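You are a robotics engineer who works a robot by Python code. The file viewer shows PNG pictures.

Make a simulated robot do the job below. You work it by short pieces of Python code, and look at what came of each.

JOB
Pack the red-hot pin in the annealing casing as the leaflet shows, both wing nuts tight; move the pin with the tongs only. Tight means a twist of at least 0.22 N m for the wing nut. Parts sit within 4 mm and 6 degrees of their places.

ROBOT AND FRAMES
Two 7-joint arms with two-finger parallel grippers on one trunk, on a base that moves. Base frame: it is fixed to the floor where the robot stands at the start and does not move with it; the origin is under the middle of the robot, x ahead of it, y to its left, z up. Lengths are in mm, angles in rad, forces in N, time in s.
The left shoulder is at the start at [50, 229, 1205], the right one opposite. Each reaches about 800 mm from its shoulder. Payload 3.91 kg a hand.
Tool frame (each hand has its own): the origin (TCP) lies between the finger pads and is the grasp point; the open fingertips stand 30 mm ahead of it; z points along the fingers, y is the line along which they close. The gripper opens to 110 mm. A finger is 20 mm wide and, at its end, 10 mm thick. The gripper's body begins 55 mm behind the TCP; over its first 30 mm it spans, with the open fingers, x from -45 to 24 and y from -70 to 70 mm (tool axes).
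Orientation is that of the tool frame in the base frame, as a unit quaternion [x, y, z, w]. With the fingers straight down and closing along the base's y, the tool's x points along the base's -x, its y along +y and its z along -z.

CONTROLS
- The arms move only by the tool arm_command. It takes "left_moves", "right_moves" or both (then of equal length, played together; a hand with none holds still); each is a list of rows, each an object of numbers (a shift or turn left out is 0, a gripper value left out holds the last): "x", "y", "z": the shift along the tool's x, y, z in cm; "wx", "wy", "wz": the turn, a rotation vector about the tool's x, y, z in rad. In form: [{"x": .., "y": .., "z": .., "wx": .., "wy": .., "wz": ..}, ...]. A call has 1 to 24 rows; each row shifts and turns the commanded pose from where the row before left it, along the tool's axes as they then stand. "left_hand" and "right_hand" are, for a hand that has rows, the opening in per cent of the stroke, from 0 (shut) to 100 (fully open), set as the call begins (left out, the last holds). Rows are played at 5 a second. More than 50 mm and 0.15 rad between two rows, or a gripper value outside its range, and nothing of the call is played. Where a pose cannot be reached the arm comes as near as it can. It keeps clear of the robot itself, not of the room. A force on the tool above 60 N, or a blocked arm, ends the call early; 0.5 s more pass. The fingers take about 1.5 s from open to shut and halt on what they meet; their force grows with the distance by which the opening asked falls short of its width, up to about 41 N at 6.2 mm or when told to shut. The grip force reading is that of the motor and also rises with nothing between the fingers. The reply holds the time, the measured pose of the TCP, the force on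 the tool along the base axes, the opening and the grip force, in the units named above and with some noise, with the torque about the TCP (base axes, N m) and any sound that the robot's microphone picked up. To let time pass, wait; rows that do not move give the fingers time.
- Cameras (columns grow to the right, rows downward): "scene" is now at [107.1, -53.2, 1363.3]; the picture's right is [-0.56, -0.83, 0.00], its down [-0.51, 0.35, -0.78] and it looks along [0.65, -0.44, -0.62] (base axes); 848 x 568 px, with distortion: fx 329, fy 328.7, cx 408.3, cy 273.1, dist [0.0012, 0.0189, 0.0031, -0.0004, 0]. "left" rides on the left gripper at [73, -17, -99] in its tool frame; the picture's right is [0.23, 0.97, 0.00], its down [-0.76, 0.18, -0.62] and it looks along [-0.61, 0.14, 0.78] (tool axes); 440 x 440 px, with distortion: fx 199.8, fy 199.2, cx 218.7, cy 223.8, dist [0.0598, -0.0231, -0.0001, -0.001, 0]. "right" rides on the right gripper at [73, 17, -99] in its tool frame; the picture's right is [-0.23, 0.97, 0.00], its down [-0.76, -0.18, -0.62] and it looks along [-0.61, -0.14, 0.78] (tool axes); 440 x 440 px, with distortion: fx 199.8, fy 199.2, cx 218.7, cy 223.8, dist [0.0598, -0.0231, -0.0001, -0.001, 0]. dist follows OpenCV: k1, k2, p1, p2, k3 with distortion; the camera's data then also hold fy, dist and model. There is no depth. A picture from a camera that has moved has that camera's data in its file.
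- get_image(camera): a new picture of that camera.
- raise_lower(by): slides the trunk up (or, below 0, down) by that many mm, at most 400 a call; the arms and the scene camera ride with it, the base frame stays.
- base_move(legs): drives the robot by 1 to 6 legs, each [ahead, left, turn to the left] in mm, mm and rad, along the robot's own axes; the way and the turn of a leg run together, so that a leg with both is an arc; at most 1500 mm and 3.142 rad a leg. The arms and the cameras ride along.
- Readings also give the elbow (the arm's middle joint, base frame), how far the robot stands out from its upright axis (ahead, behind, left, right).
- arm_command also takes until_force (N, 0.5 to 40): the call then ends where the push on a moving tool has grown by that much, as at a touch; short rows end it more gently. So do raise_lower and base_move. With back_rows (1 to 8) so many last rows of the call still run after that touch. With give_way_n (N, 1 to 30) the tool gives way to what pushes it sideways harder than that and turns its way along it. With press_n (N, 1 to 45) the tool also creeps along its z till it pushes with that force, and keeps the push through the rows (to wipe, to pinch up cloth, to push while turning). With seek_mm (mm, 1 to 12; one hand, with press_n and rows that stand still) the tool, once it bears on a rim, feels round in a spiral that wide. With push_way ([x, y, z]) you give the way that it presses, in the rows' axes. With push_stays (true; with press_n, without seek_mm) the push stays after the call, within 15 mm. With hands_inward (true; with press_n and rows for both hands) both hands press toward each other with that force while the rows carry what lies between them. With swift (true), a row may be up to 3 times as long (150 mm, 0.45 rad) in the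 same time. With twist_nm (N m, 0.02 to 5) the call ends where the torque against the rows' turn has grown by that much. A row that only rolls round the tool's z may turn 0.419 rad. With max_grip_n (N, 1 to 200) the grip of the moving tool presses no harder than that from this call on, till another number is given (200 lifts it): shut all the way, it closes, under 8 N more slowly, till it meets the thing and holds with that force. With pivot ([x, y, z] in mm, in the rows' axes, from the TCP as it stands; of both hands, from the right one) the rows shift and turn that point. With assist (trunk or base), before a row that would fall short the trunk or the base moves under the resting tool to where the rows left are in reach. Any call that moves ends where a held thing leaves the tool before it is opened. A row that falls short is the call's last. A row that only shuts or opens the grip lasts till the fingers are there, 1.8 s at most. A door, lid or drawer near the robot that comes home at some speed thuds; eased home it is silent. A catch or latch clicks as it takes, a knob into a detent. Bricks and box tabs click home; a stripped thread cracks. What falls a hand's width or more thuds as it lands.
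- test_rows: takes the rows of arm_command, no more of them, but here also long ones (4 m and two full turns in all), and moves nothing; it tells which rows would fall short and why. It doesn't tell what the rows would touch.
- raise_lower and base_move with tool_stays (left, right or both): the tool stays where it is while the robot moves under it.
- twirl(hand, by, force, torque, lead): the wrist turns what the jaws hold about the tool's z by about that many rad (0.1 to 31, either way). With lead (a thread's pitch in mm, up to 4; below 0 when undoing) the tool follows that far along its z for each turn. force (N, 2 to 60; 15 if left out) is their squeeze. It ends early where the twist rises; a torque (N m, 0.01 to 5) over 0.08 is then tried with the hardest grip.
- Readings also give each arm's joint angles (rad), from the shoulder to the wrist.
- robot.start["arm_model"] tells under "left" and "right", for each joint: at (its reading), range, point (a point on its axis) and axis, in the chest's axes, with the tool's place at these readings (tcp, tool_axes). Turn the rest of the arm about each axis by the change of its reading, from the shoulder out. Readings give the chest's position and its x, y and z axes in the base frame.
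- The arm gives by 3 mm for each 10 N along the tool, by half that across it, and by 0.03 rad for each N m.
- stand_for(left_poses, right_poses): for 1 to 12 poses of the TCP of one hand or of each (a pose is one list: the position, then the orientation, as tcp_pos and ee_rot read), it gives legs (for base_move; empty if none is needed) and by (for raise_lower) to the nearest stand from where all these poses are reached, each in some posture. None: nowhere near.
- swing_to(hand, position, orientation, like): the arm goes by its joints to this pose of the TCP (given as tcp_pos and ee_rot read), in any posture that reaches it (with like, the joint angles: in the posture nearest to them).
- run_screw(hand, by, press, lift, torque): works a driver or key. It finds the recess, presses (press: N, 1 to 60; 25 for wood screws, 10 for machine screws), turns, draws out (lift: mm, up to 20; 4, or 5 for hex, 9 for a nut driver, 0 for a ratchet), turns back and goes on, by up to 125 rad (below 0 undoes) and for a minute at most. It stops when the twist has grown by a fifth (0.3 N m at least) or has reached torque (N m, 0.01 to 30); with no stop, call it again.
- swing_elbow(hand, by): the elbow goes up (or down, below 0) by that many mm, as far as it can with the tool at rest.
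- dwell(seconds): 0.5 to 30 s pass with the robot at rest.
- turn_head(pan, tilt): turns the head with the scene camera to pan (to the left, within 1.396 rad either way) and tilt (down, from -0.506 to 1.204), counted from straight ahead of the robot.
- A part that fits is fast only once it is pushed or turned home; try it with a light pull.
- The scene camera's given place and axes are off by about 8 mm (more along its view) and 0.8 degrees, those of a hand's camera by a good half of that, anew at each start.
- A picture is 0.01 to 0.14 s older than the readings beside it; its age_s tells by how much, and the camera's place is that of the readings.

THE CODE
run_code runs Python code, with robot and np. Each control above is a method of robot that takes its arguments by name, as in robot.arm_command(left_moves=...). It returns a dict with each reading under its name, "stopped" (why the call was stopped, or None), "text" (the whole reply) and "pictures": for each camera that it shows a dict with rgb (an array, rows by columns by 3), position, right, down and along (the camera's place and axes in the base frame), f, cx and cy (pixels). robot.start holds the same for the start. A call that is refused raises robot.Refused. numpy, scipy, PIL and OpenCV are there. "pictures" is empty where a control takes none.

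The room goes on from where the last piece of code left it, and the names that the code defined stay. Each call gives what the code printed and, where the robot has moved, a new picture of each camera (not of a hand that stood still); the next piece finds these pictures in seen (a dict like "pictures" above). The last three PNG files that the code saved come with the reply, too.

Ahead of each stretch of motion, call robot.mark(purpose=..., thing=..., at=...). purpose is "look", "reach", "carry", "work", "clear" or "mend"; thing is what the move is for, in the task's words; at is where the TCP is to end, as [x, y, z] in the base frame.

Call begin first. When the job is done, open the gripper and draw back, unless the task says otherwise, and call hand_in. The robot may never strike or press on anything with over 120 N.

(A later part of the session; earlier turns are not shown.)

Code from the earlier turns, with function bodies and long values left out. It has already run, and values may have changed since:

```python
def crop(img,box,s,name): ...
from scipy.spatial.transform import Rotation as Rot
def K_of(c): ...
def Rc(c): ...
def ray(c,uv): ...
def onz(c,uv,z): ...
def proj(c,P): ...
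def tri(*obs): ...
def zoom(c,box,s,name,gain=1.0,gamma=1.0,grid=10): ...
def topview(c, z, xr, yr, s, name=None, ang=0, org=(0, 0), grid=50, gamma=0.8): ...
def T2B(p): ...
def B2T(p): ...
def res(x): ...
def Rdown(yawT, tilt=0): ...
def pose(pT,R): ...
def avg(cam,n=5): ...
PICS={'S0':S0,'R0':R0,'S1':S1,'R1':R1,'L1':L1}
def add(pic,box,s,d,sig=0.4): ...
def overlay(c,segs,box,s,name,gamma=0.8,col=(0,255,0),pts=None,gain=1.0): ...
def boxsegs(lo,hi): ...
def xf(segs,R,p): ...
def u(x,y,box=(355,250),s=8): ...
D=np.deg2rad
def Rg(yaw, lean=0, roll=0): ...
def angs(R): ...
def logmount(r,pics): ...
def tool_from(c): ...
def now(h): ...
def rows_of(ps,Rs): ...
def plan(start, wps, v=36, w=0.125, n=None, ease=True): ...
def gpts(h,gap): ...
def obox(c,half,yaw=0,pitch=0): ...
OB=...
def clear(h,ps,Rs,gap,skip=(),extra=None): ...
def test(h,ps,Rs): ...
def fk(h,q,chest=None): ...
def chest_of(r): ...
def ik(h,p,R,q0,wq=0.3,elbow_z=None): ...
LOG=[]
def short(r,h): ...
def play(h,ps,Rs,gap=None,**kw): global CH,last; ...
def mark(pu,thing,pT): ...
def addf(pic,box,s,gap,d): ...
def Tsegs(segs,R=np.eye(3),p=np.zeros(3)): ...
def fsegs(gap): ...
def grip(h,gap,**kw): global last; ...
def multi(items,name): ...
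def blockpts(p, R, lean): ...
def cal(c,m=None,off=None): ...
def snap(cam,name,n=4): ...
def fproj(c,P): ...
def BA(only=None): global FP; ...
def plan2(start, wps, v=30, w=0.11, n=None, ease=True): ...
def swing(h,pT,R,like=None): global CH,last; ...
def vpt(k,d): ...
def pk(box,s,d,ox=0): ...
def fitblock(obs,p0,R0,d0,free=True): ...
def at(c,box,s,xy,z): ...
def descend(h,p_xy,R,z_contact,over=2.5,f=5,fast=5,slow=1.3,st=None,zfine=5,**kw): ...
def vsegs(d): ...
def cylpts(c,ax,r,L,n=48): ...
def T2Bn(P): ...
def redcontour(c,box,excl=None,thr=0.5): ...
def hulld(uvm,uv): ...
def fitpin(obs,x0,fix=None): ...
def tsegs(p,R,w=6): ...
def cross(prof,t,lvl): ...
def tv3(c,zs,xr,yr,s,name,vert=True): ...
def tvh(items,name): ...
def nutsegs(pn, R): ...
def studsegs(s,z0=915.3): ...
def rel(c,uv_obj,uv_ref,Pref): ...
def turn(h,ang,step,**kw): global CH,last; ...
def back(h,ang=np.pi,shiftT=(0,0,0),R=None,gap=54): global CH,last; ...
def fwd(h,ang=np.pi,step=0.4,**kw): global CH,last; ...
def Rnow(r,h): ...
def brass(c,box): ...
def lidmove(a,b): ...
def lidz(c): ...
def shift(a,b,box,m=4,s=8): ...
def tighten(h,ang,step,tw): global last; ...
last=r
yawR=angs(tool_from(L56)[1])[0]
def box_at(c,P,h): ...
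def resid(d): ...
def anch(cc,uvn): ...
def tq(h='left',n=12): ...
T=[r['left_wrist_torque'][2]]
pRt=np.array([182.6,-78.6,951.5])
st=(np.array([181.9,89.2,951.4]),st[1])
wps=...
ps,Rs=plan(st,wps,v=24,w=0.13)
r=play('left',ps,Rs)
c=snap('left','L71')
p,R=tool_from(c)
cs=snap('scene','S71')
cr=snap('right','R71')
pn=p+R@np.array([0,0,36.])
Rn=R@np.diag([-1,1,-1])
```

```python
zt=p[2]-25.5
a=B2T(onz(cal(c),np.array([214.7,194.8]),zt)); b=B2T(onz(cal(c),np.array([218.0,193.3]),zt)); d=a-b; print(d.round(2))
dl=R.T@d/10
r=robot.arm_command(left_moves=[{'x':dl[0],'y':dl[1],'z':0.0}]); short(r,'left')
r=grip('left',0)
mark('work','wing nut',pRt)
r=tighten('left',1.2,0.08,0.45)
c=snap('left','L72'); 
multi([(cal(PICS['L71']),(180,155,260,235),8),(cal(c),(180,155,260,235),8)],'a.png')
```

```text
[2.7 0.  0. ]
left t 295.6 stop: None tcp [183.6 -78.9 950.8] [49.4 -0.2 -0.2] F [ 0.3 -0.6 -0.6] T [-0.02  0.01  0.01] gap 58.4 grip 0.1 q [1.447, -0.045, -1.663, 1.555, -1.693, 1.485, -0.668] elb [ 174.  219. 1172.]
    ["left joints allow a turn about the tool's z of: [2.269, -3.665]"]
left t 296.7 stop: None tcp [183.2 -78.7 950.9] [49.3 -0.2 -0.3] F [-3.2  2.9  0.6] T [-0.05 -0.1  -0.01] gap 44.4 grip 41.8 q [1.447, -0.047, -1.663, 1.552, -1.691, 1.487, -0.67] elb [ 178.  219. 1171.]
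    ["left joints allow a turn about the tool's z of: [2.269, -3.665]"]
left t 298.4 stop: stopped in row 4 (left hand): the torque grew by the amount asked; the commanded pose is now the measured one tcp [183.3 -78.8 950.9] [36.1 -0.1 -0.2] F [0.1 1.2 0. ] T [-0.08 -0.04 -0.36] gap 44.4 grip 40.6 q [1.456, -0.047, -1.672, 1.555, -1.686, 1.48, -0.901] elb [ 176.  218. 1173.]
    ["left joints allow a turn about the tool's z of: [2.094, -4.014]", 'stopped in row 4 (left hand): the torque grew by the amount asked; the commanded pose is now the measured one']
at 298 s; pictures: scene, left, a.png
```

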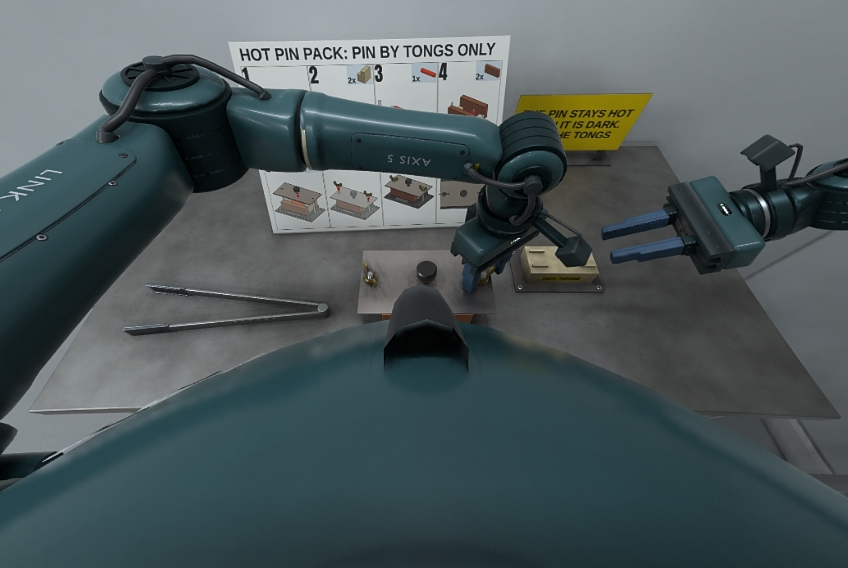

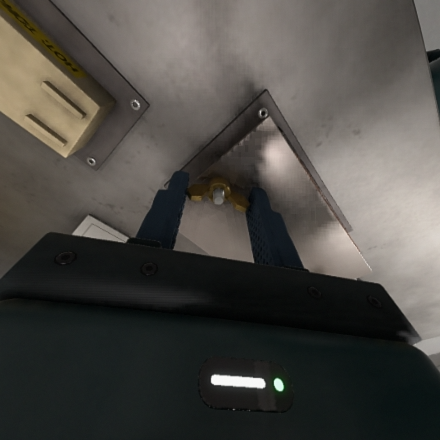

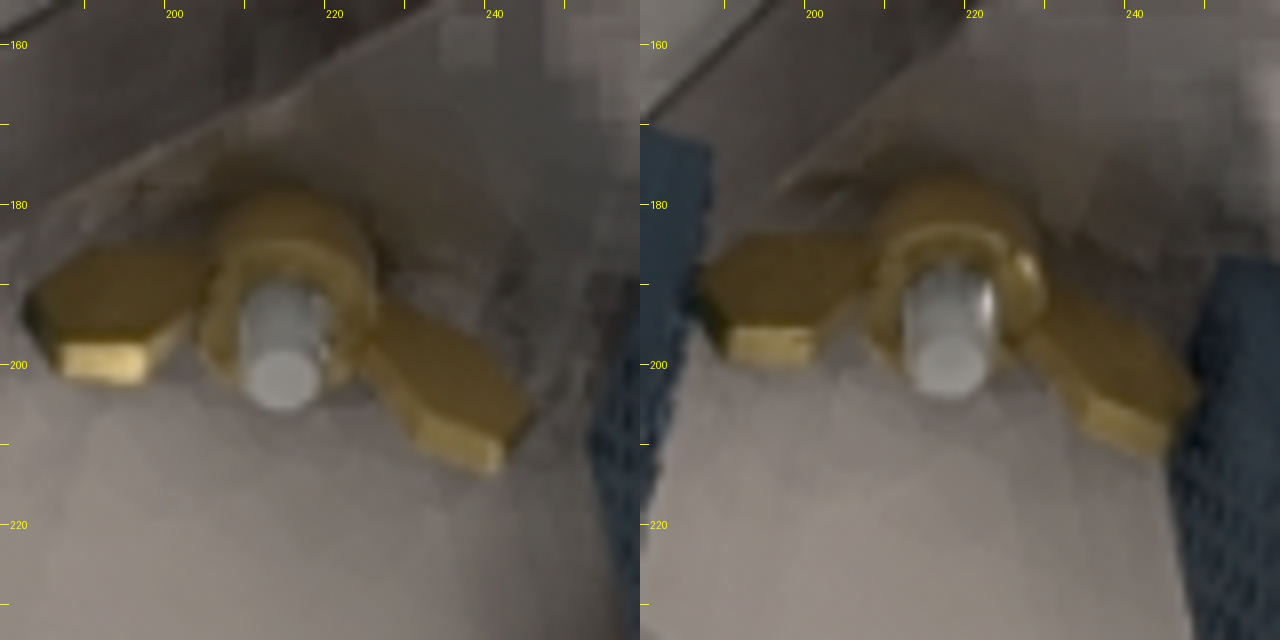

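```python
r=tighten('left',0.08,0.02,1.1)
T=[r['left_wrist_torque'][2]]
for i in range(2):
    r=robot.dwell(seconds=0.5); short(r,'left'); T.append(r['left_wrist_torque'][2])
print(T,np.mean(T))
```

```text
left t 300.3 stop: None tcp [183.4 -78.8 950.8] [32.8 -0.1 -0.2] F [-0.9  2.1  0.2] T [-0.46 -0.28  0.27] gap 44.4 grip 41.3 q [1.457, -0.047, -1.674, 1.555, -1.682, 1.477, -0.956] elb [ 174.  220. 1174.]
    ["left joints allow a turn about the tool's z of: [1.92, -4.014]"]
left t 300.8 stop: None tcp [183.3 -78.8 950.7] [32.7 -0.1 -0.1] F [ 1.4 -1.2  0.3] T [0.46 0.28 0.13] gap 44.4 grip 40.9 q [1.457, -0.045, -1.674, 1.557, -1.684, 1.475, -0.958] elb [ 174.  220. 1174.]
left t 301.3 stop: None tcp [183.4 -78.8 950.7] [32.7 -0.  -0.2] F [-0.5  1.4 -0.4] T [-0.34 -0.25  0.23] gap 44.4 grip 41.2 q [1.457, -0.047, -1.674, 1.557, -1.684, 1.475, -0.96] elb [ 174.  220. 1174.]
[0.27, 0.13, 0.23] 0.21
at 301 s; pictures: scene, left
```

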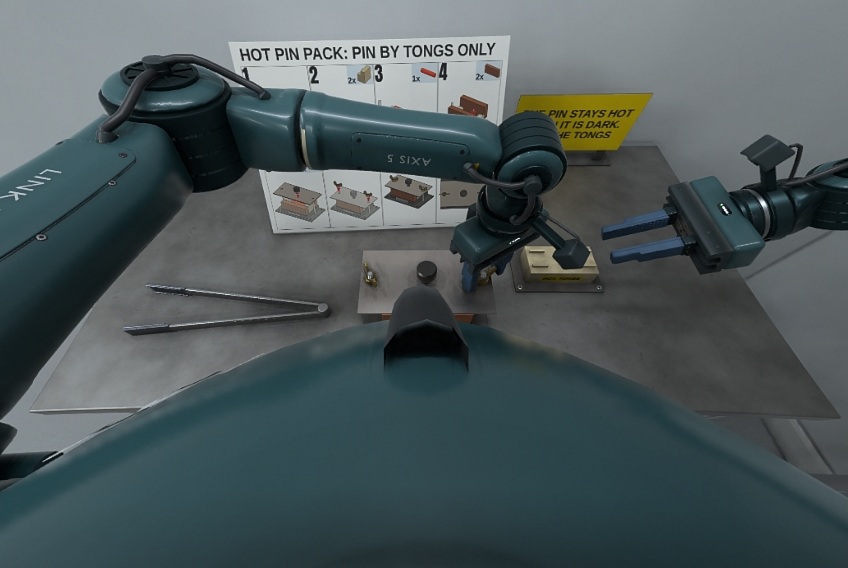

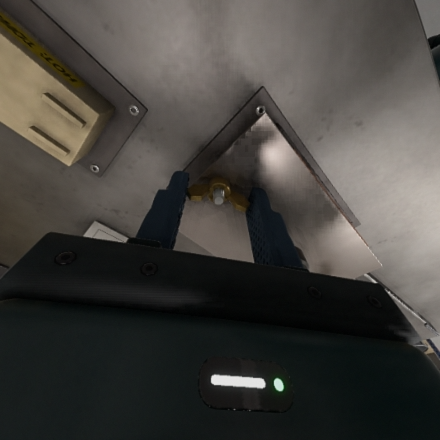

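```python
r=tighten('left',0.22,0.0275,0.9)
T=[r['left_wrist_torque'][2]]
for i in range(3):
    r=robot.dwell(seconds=0.5); short(r,'left'); T.append(r['left_wrist_torque'][2])
print(T,np.mean(T))
c=snap('left','L73'); cs=snap('scene','S73')
multi([(cal(PICS['L72']),(180,155,260,235),7),(cal(c),(180,155,260,235),7),(cal(PICS['S71']),(355,255,385,295),10),(cal(cs),(355,255,385,295),10)],'a.png')
```

```text
left t 303.6 stop: None tcp [184.1 -78.7 950.7] [20.3  0.1 -0.2] F [ 1.2 -0.2  0.7] T [0.3  0.1  0.38] gap 44.3 grip 40.5 q [1.463, -0.047, -1.679, 1.553, -1.676, 1.47, -1.176] elb [ 176.  222. 1174.]
    ["left joints allow a turn about the tool's z of: [1.745, -4.189]"]
left t 304.1 stop: None tcp [184.1 -78.7 950.7] [20.1  0.  -0.2] F [-0.2  0.7  0.1] T [-0.23 -0.13  0.32] gap 44.3 grip 40.5 q [1.463, -0.047, -1.679, 1.553, -1.676, 1.468, -1.182] elb [ 176.  222. 1174.]
left t 304.6 stop: None tcp [184.1 -78.7 950.6] [20.   0.  -0.2] F [-0.2 -0.3  0.3] T [0.27 0.15 0.21] gap 44.3 grip 40.6 q [1.463, -0.047, -1.679, 1.553, -1.676, 1.468, -1.183] elb [ 176.  222. 1174.]
left t 305.1 stop: None tcp [184.1 -78.7 950.6] [19.9  0.  -0.2] F [-0.5  0.9 -0.7] T [-0.42 -0.21  0.12] gap 44.3 grip 40.2 q [1.463, -0.047, -1.679, 1.553, -1.677, 1.468, -1.185] elb [ 176.  222. 1174.]
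[0.38, 0.32, 0.21, 0.12] 0.25749999999999995
at 305 s; pictures: scene, left, a.png
```

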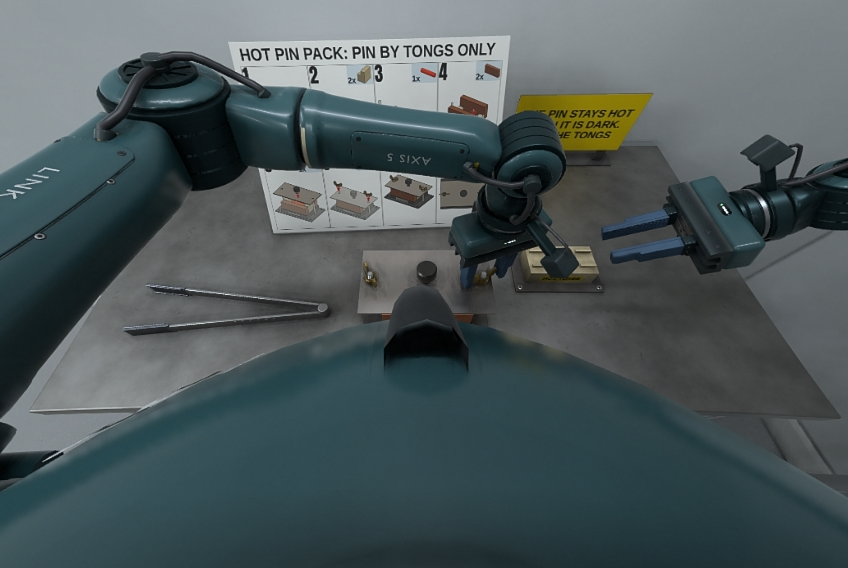

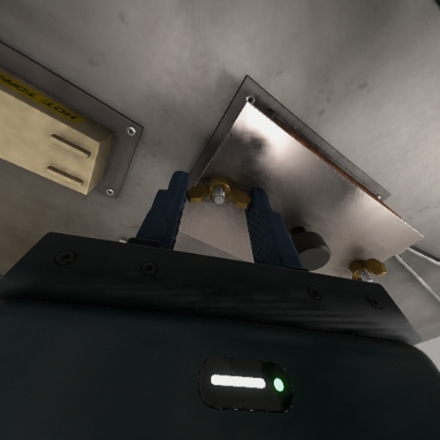

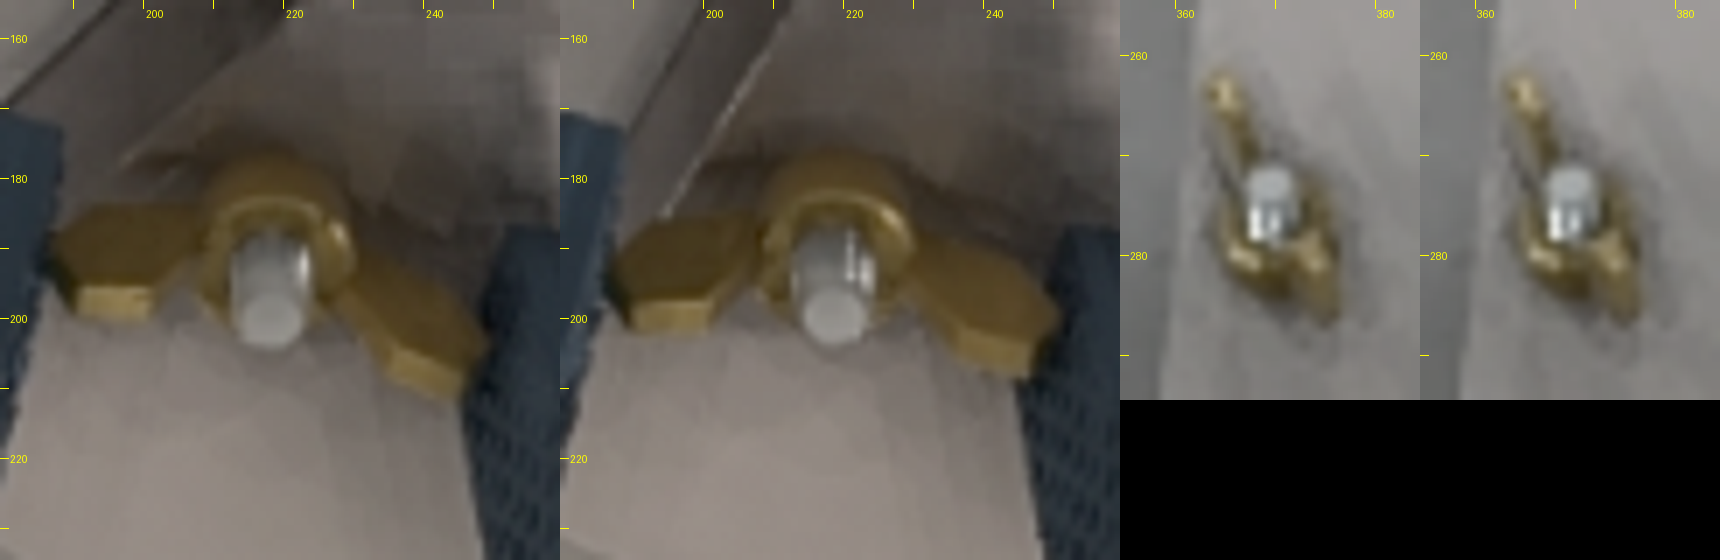

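```python
def wing(cn,uvL,uvR):
    cc=PICS[cn]; z=tool_from(cc)[0][2]-13.5
    a=B2T(onz(cal(cc),np.array(uvL),z)); b=B2T(onz(cal(cc),np.array(uvR),z)); d=b-a
    return round(np.degrees(np.arctan2(-d[0],d[1])),1), round(angs(tool_from(cc)[1])[0],1)
print(wing('L71',(192.5,200.0),(236.6,210.0)),wing('L72',(195.5,197.8),(239.8,207.7)),wing('L73',(195.2,199.8),(241.3,204.8)))
st=(np.array([183.4,-78.7,950.7]),Rnow(last,'left'))
pE=np.array([170,230,1060.])
wps=[(np.array([183.4,-78.7,976.]),20,0),(np.array([182,-55,1008.]),18,0),(np.array([178,60,1042.]),10,0),(pE,0,0)]
ps,Rs=plan(st,wps,v=32,w=0.12)
for i in range(0,len(ps)-1): print(i,ps[i+1].round(),clear('left',ps[i:i+2],Rs[i:i+2],58 if i<2 else 110,skip=('V1','V2','brick1','brick2','pin','rim','nutR')))
print(test('left',ps,Rs))
```

```text
(np.float64(47.4), np.float64(49.6)) (np.float64(34.1), np.float64(36.0)) (np.float64(25.7), np.float64(20.0))
0 [183. -79. 969.] {'studR': 24.0, 'knob': 28.6, 'lid': 14.3}
1 [183. -69. 996.] {'studR': 27.6, 'knob': 24.8, 'lid': 37.1}
2 [ 182.  -44. 1014.] {'knob': 28.1}
3 [ 181.  -16. 1025.] {}
4 [ 180.   13. 1033.] {}
5 [ 179.   43. 1039.] {}
6 [ 178.   72. 1044.] {}
7 [ 176.  102. 1049.] {}
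8 [ 175.  132. 1053.] {}
9 [ 173.  162. 1056.] {}
10 [ 172.  192. 1059.] {}
11 [ 171.  218. 1060.] {}
12 [ 170.  230. 1060.] {}
every row is in reach
at 305 s; pictures: scene
```

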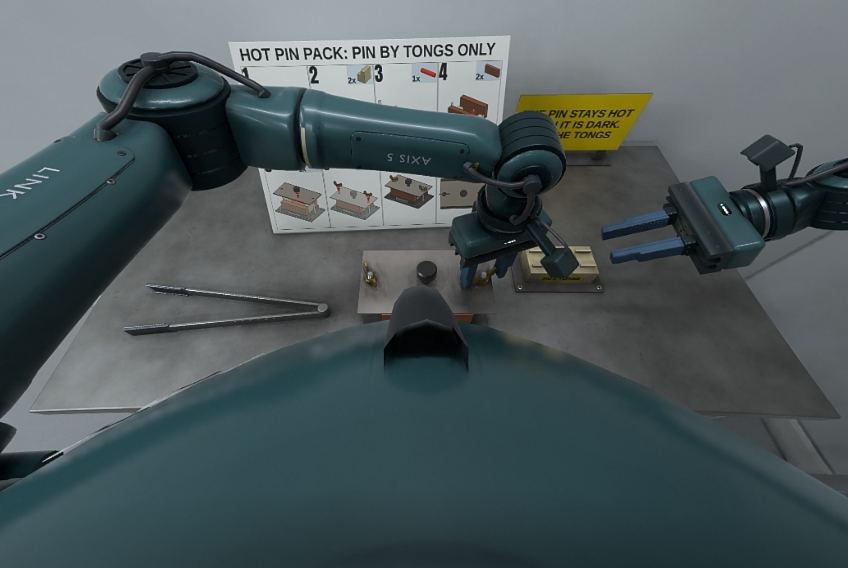

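```python
mark('clear','wing nut',pE)
r=grip('left',60)
rows=rows_of(ps,Rs)
r=robot.arm_command(left_moves=rows,right_moves=[{}]*len(rows),left_hand=100,right_hand=100); last=r; LOG.append(r); short(r,'left'); short(r,'right')
cs=snap('scene','S74',8); cr=snap('right','R74',8); c=snap('left','L74',8)
multi([(cal(cs),(345,235,510,330),6),(cal(cr),(150,40,290,200),4)],'a.png')
multi([(cal(cs),(225,30,520,240),5)],'b.png')
```

```text
left t 305.7 stop: None tcp [183.9 -78.6 950.5] [19.4  0.  -0.1] F [-0.5  1.  -0.4] T [ 0.   -0.01 -0.02] gap 60.1 grip 0.1 q [1.463, -0.045, -1.679, 1.555, -1.677, 1.468, -1.194] elb [ 176.  222. 1174.]
    ["left joints allow a turn about the tool's z of: [1.745, -4.189]"]
left t 308.8 stop: None tcp [ 172.5  228.3 1059.6] [-0.8 -0.2  0.1] F [-0.3 -0.   0.4] T [0.01 0.03 0.01] gap 109.6 grip 0.0 q [1.599, 0.995, -1.454, 2.224, -1.478, 1.67, -1.925] elb [  52.  501. 1216.]
    ["left joints allow a turn about the tool's z of: [1.047, -4.887]", "right joints allow a turn about the tool's z of: [4.887, -1.222]"]
right t 308.8 stop: None tcp [ 200.4 -264.4  995.7] [-89.6  65.3  -0.3] F [ 0.1 -0.7  0.3] T [0.03 0.01 0.03] gap 110.0 grip 0.2 q [1.292, 1.428, -1.691, 1.733, -0.422, 1.131, -1.817] elb [ -70. -509. 1189.]
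    ["left joints allow a turn about the tool's z of: [1.047, -4.887]", "right joints allow a turn about the tool's z of: [4.887, -1.222]"]
at 309 s; pictures: scene, right, left, a.png, b.png
```

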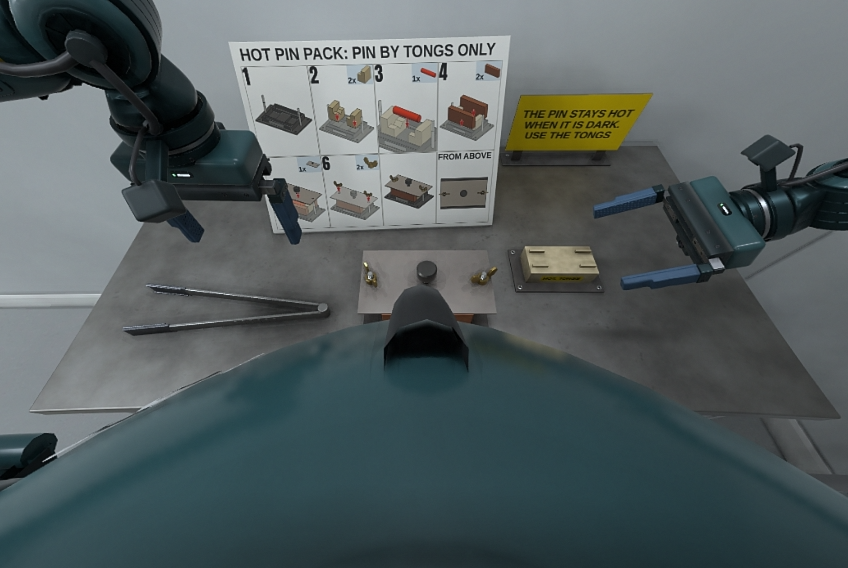

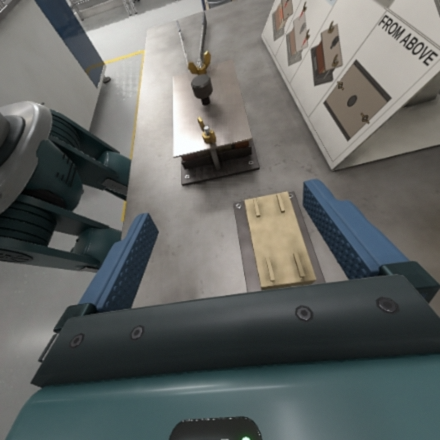

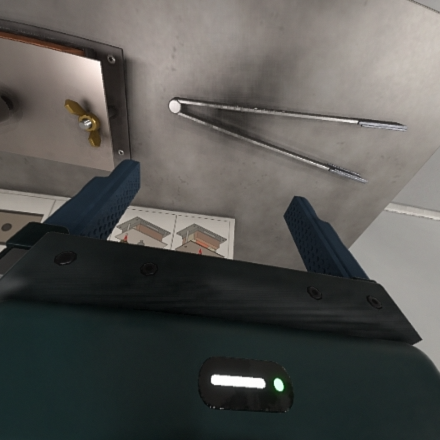

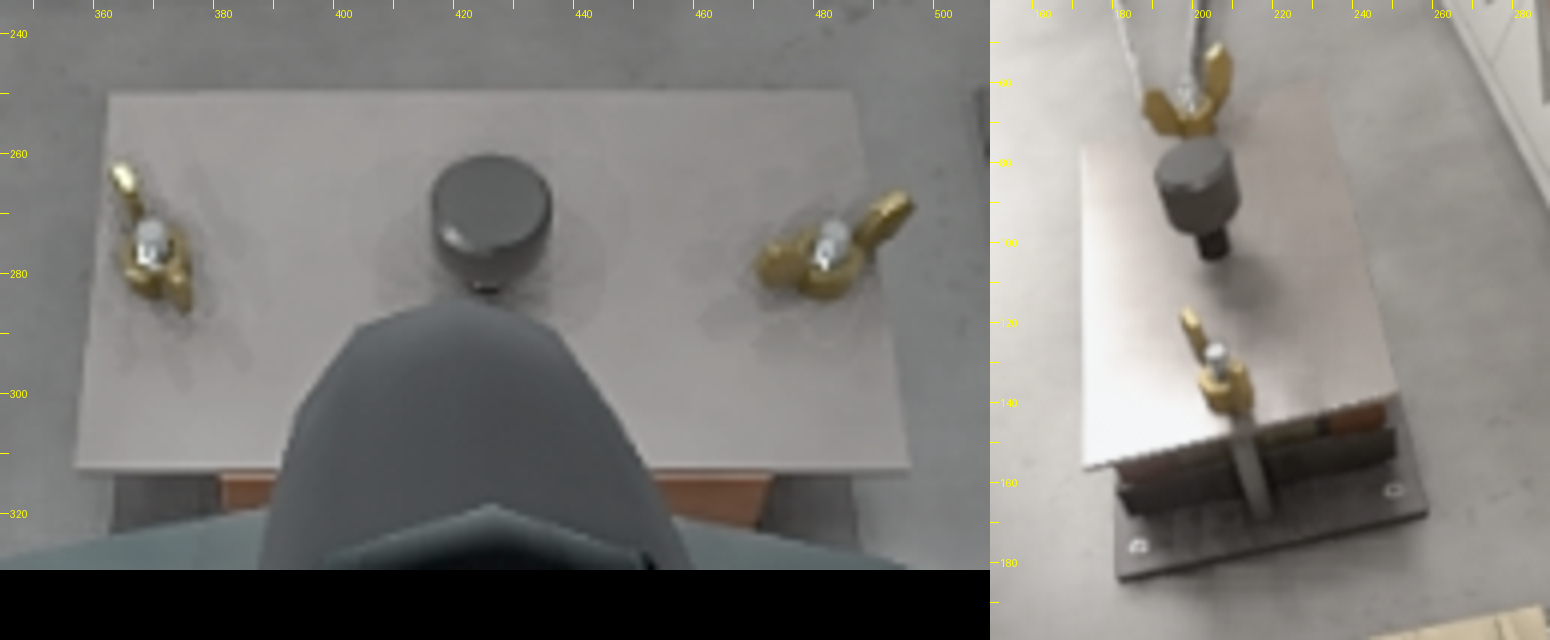

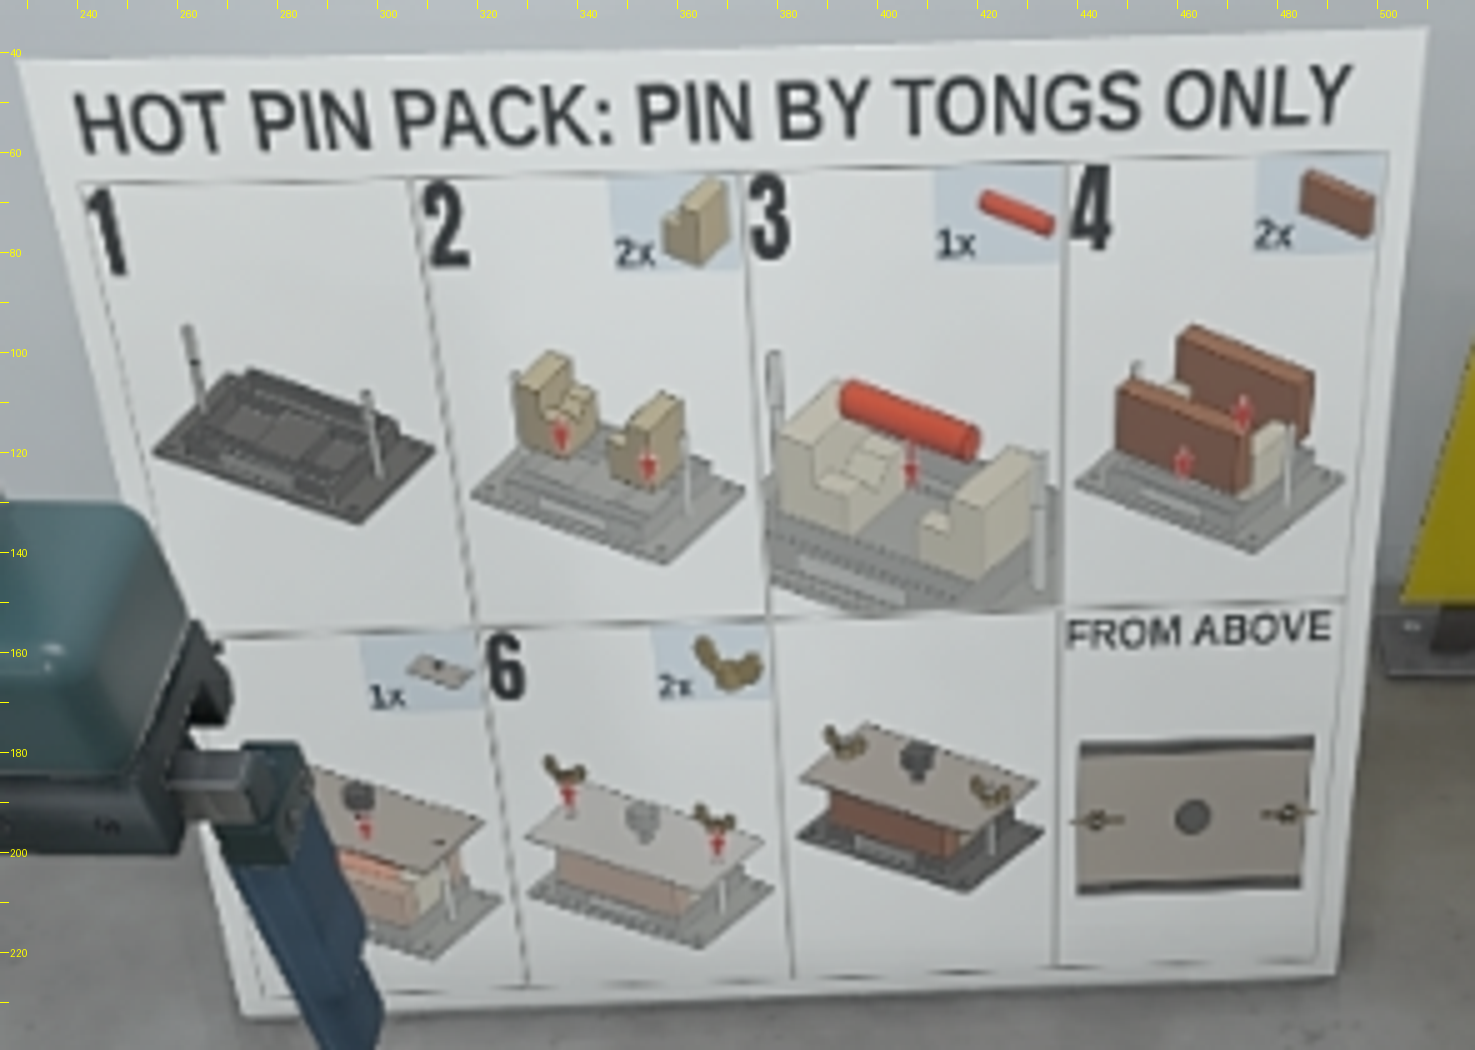

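```python
r=robot.dwell(seconds=2); short(r,'left')
cs2=snap('scene','S75',8); cr2=snap('right','R75',8); c2=snap('left','L75',8)
print('nut shifts px',[shift(cs,cs2,b).tolist() for b in [(360,258,370,270),(486,264,499,276),(414,257,432,284)]],[shift(cr,cr2,b).tolist() for b in [(193,114,204,128),(200,48,212,64)]],shift(c,c2,(60,95,85,118)).tolist())
print('lid',lidz(cs2))
tvh([(cs2,936,182,89,35,8),(c2,936,182,89,35,8),(cs2,936,183,-78,35,8)],'a.png')
```

```text
left t 310.8 stop: None tcp [ 172.7  228.1 1059.1] [-0.8 -0.2 -0. ] F [-0.1  0.3  0.6] T [ 0.   -0.01  0.02] gap 109.6 grip 0.1 q [1.599, 0.993, -1.456, 2.224, -1.48, 1.67, -1.922] elb [  53.  503. 1217.]
nut shifts px [[-0.125, 0.0], [0.0, 0.0], [-0.125, 0.0]] [[0.0, 0.0], [0.0, -0.25]] [-0.25, -0.375]
lid [[0.35, -0.37], [0.02, 0.15], [-0.08, 0.04], [0.3, -0.03], [0.12, 0.13]]
at 311 s; pictures: scene, a.png
```

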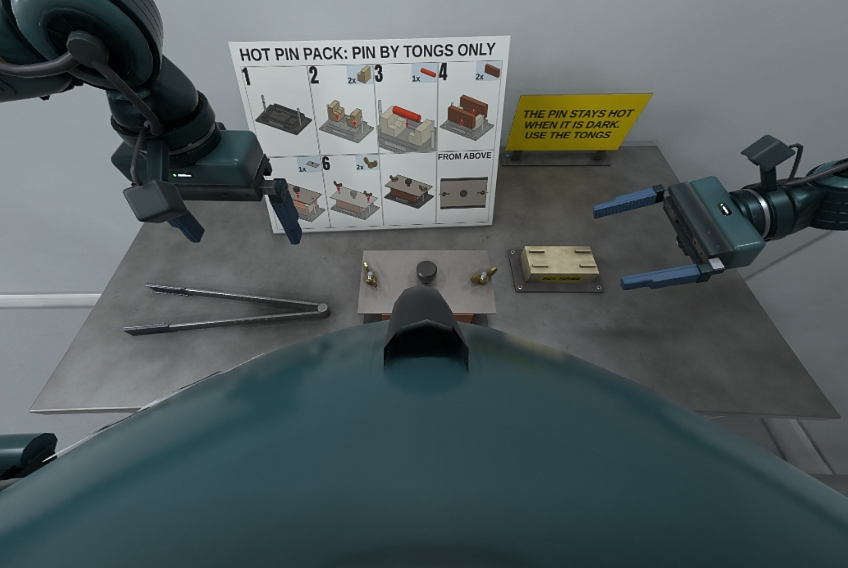

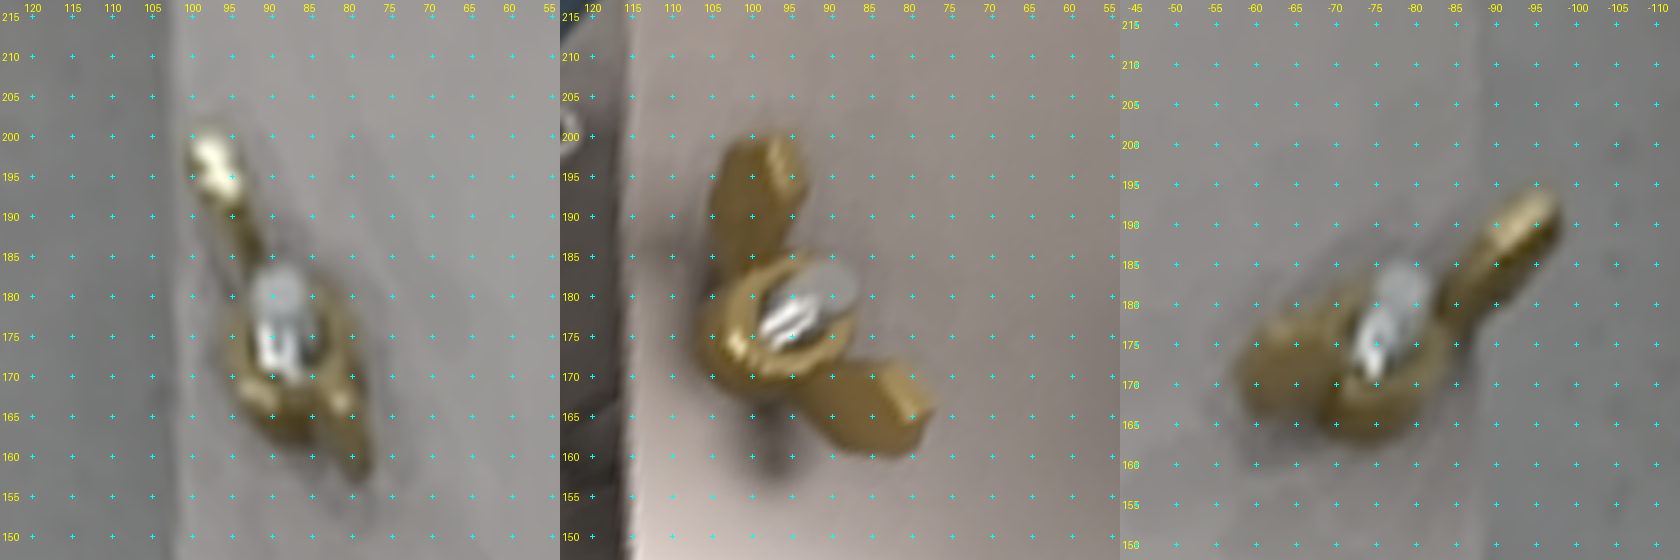

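Request:
hand_in()

```text
Handed in.
```

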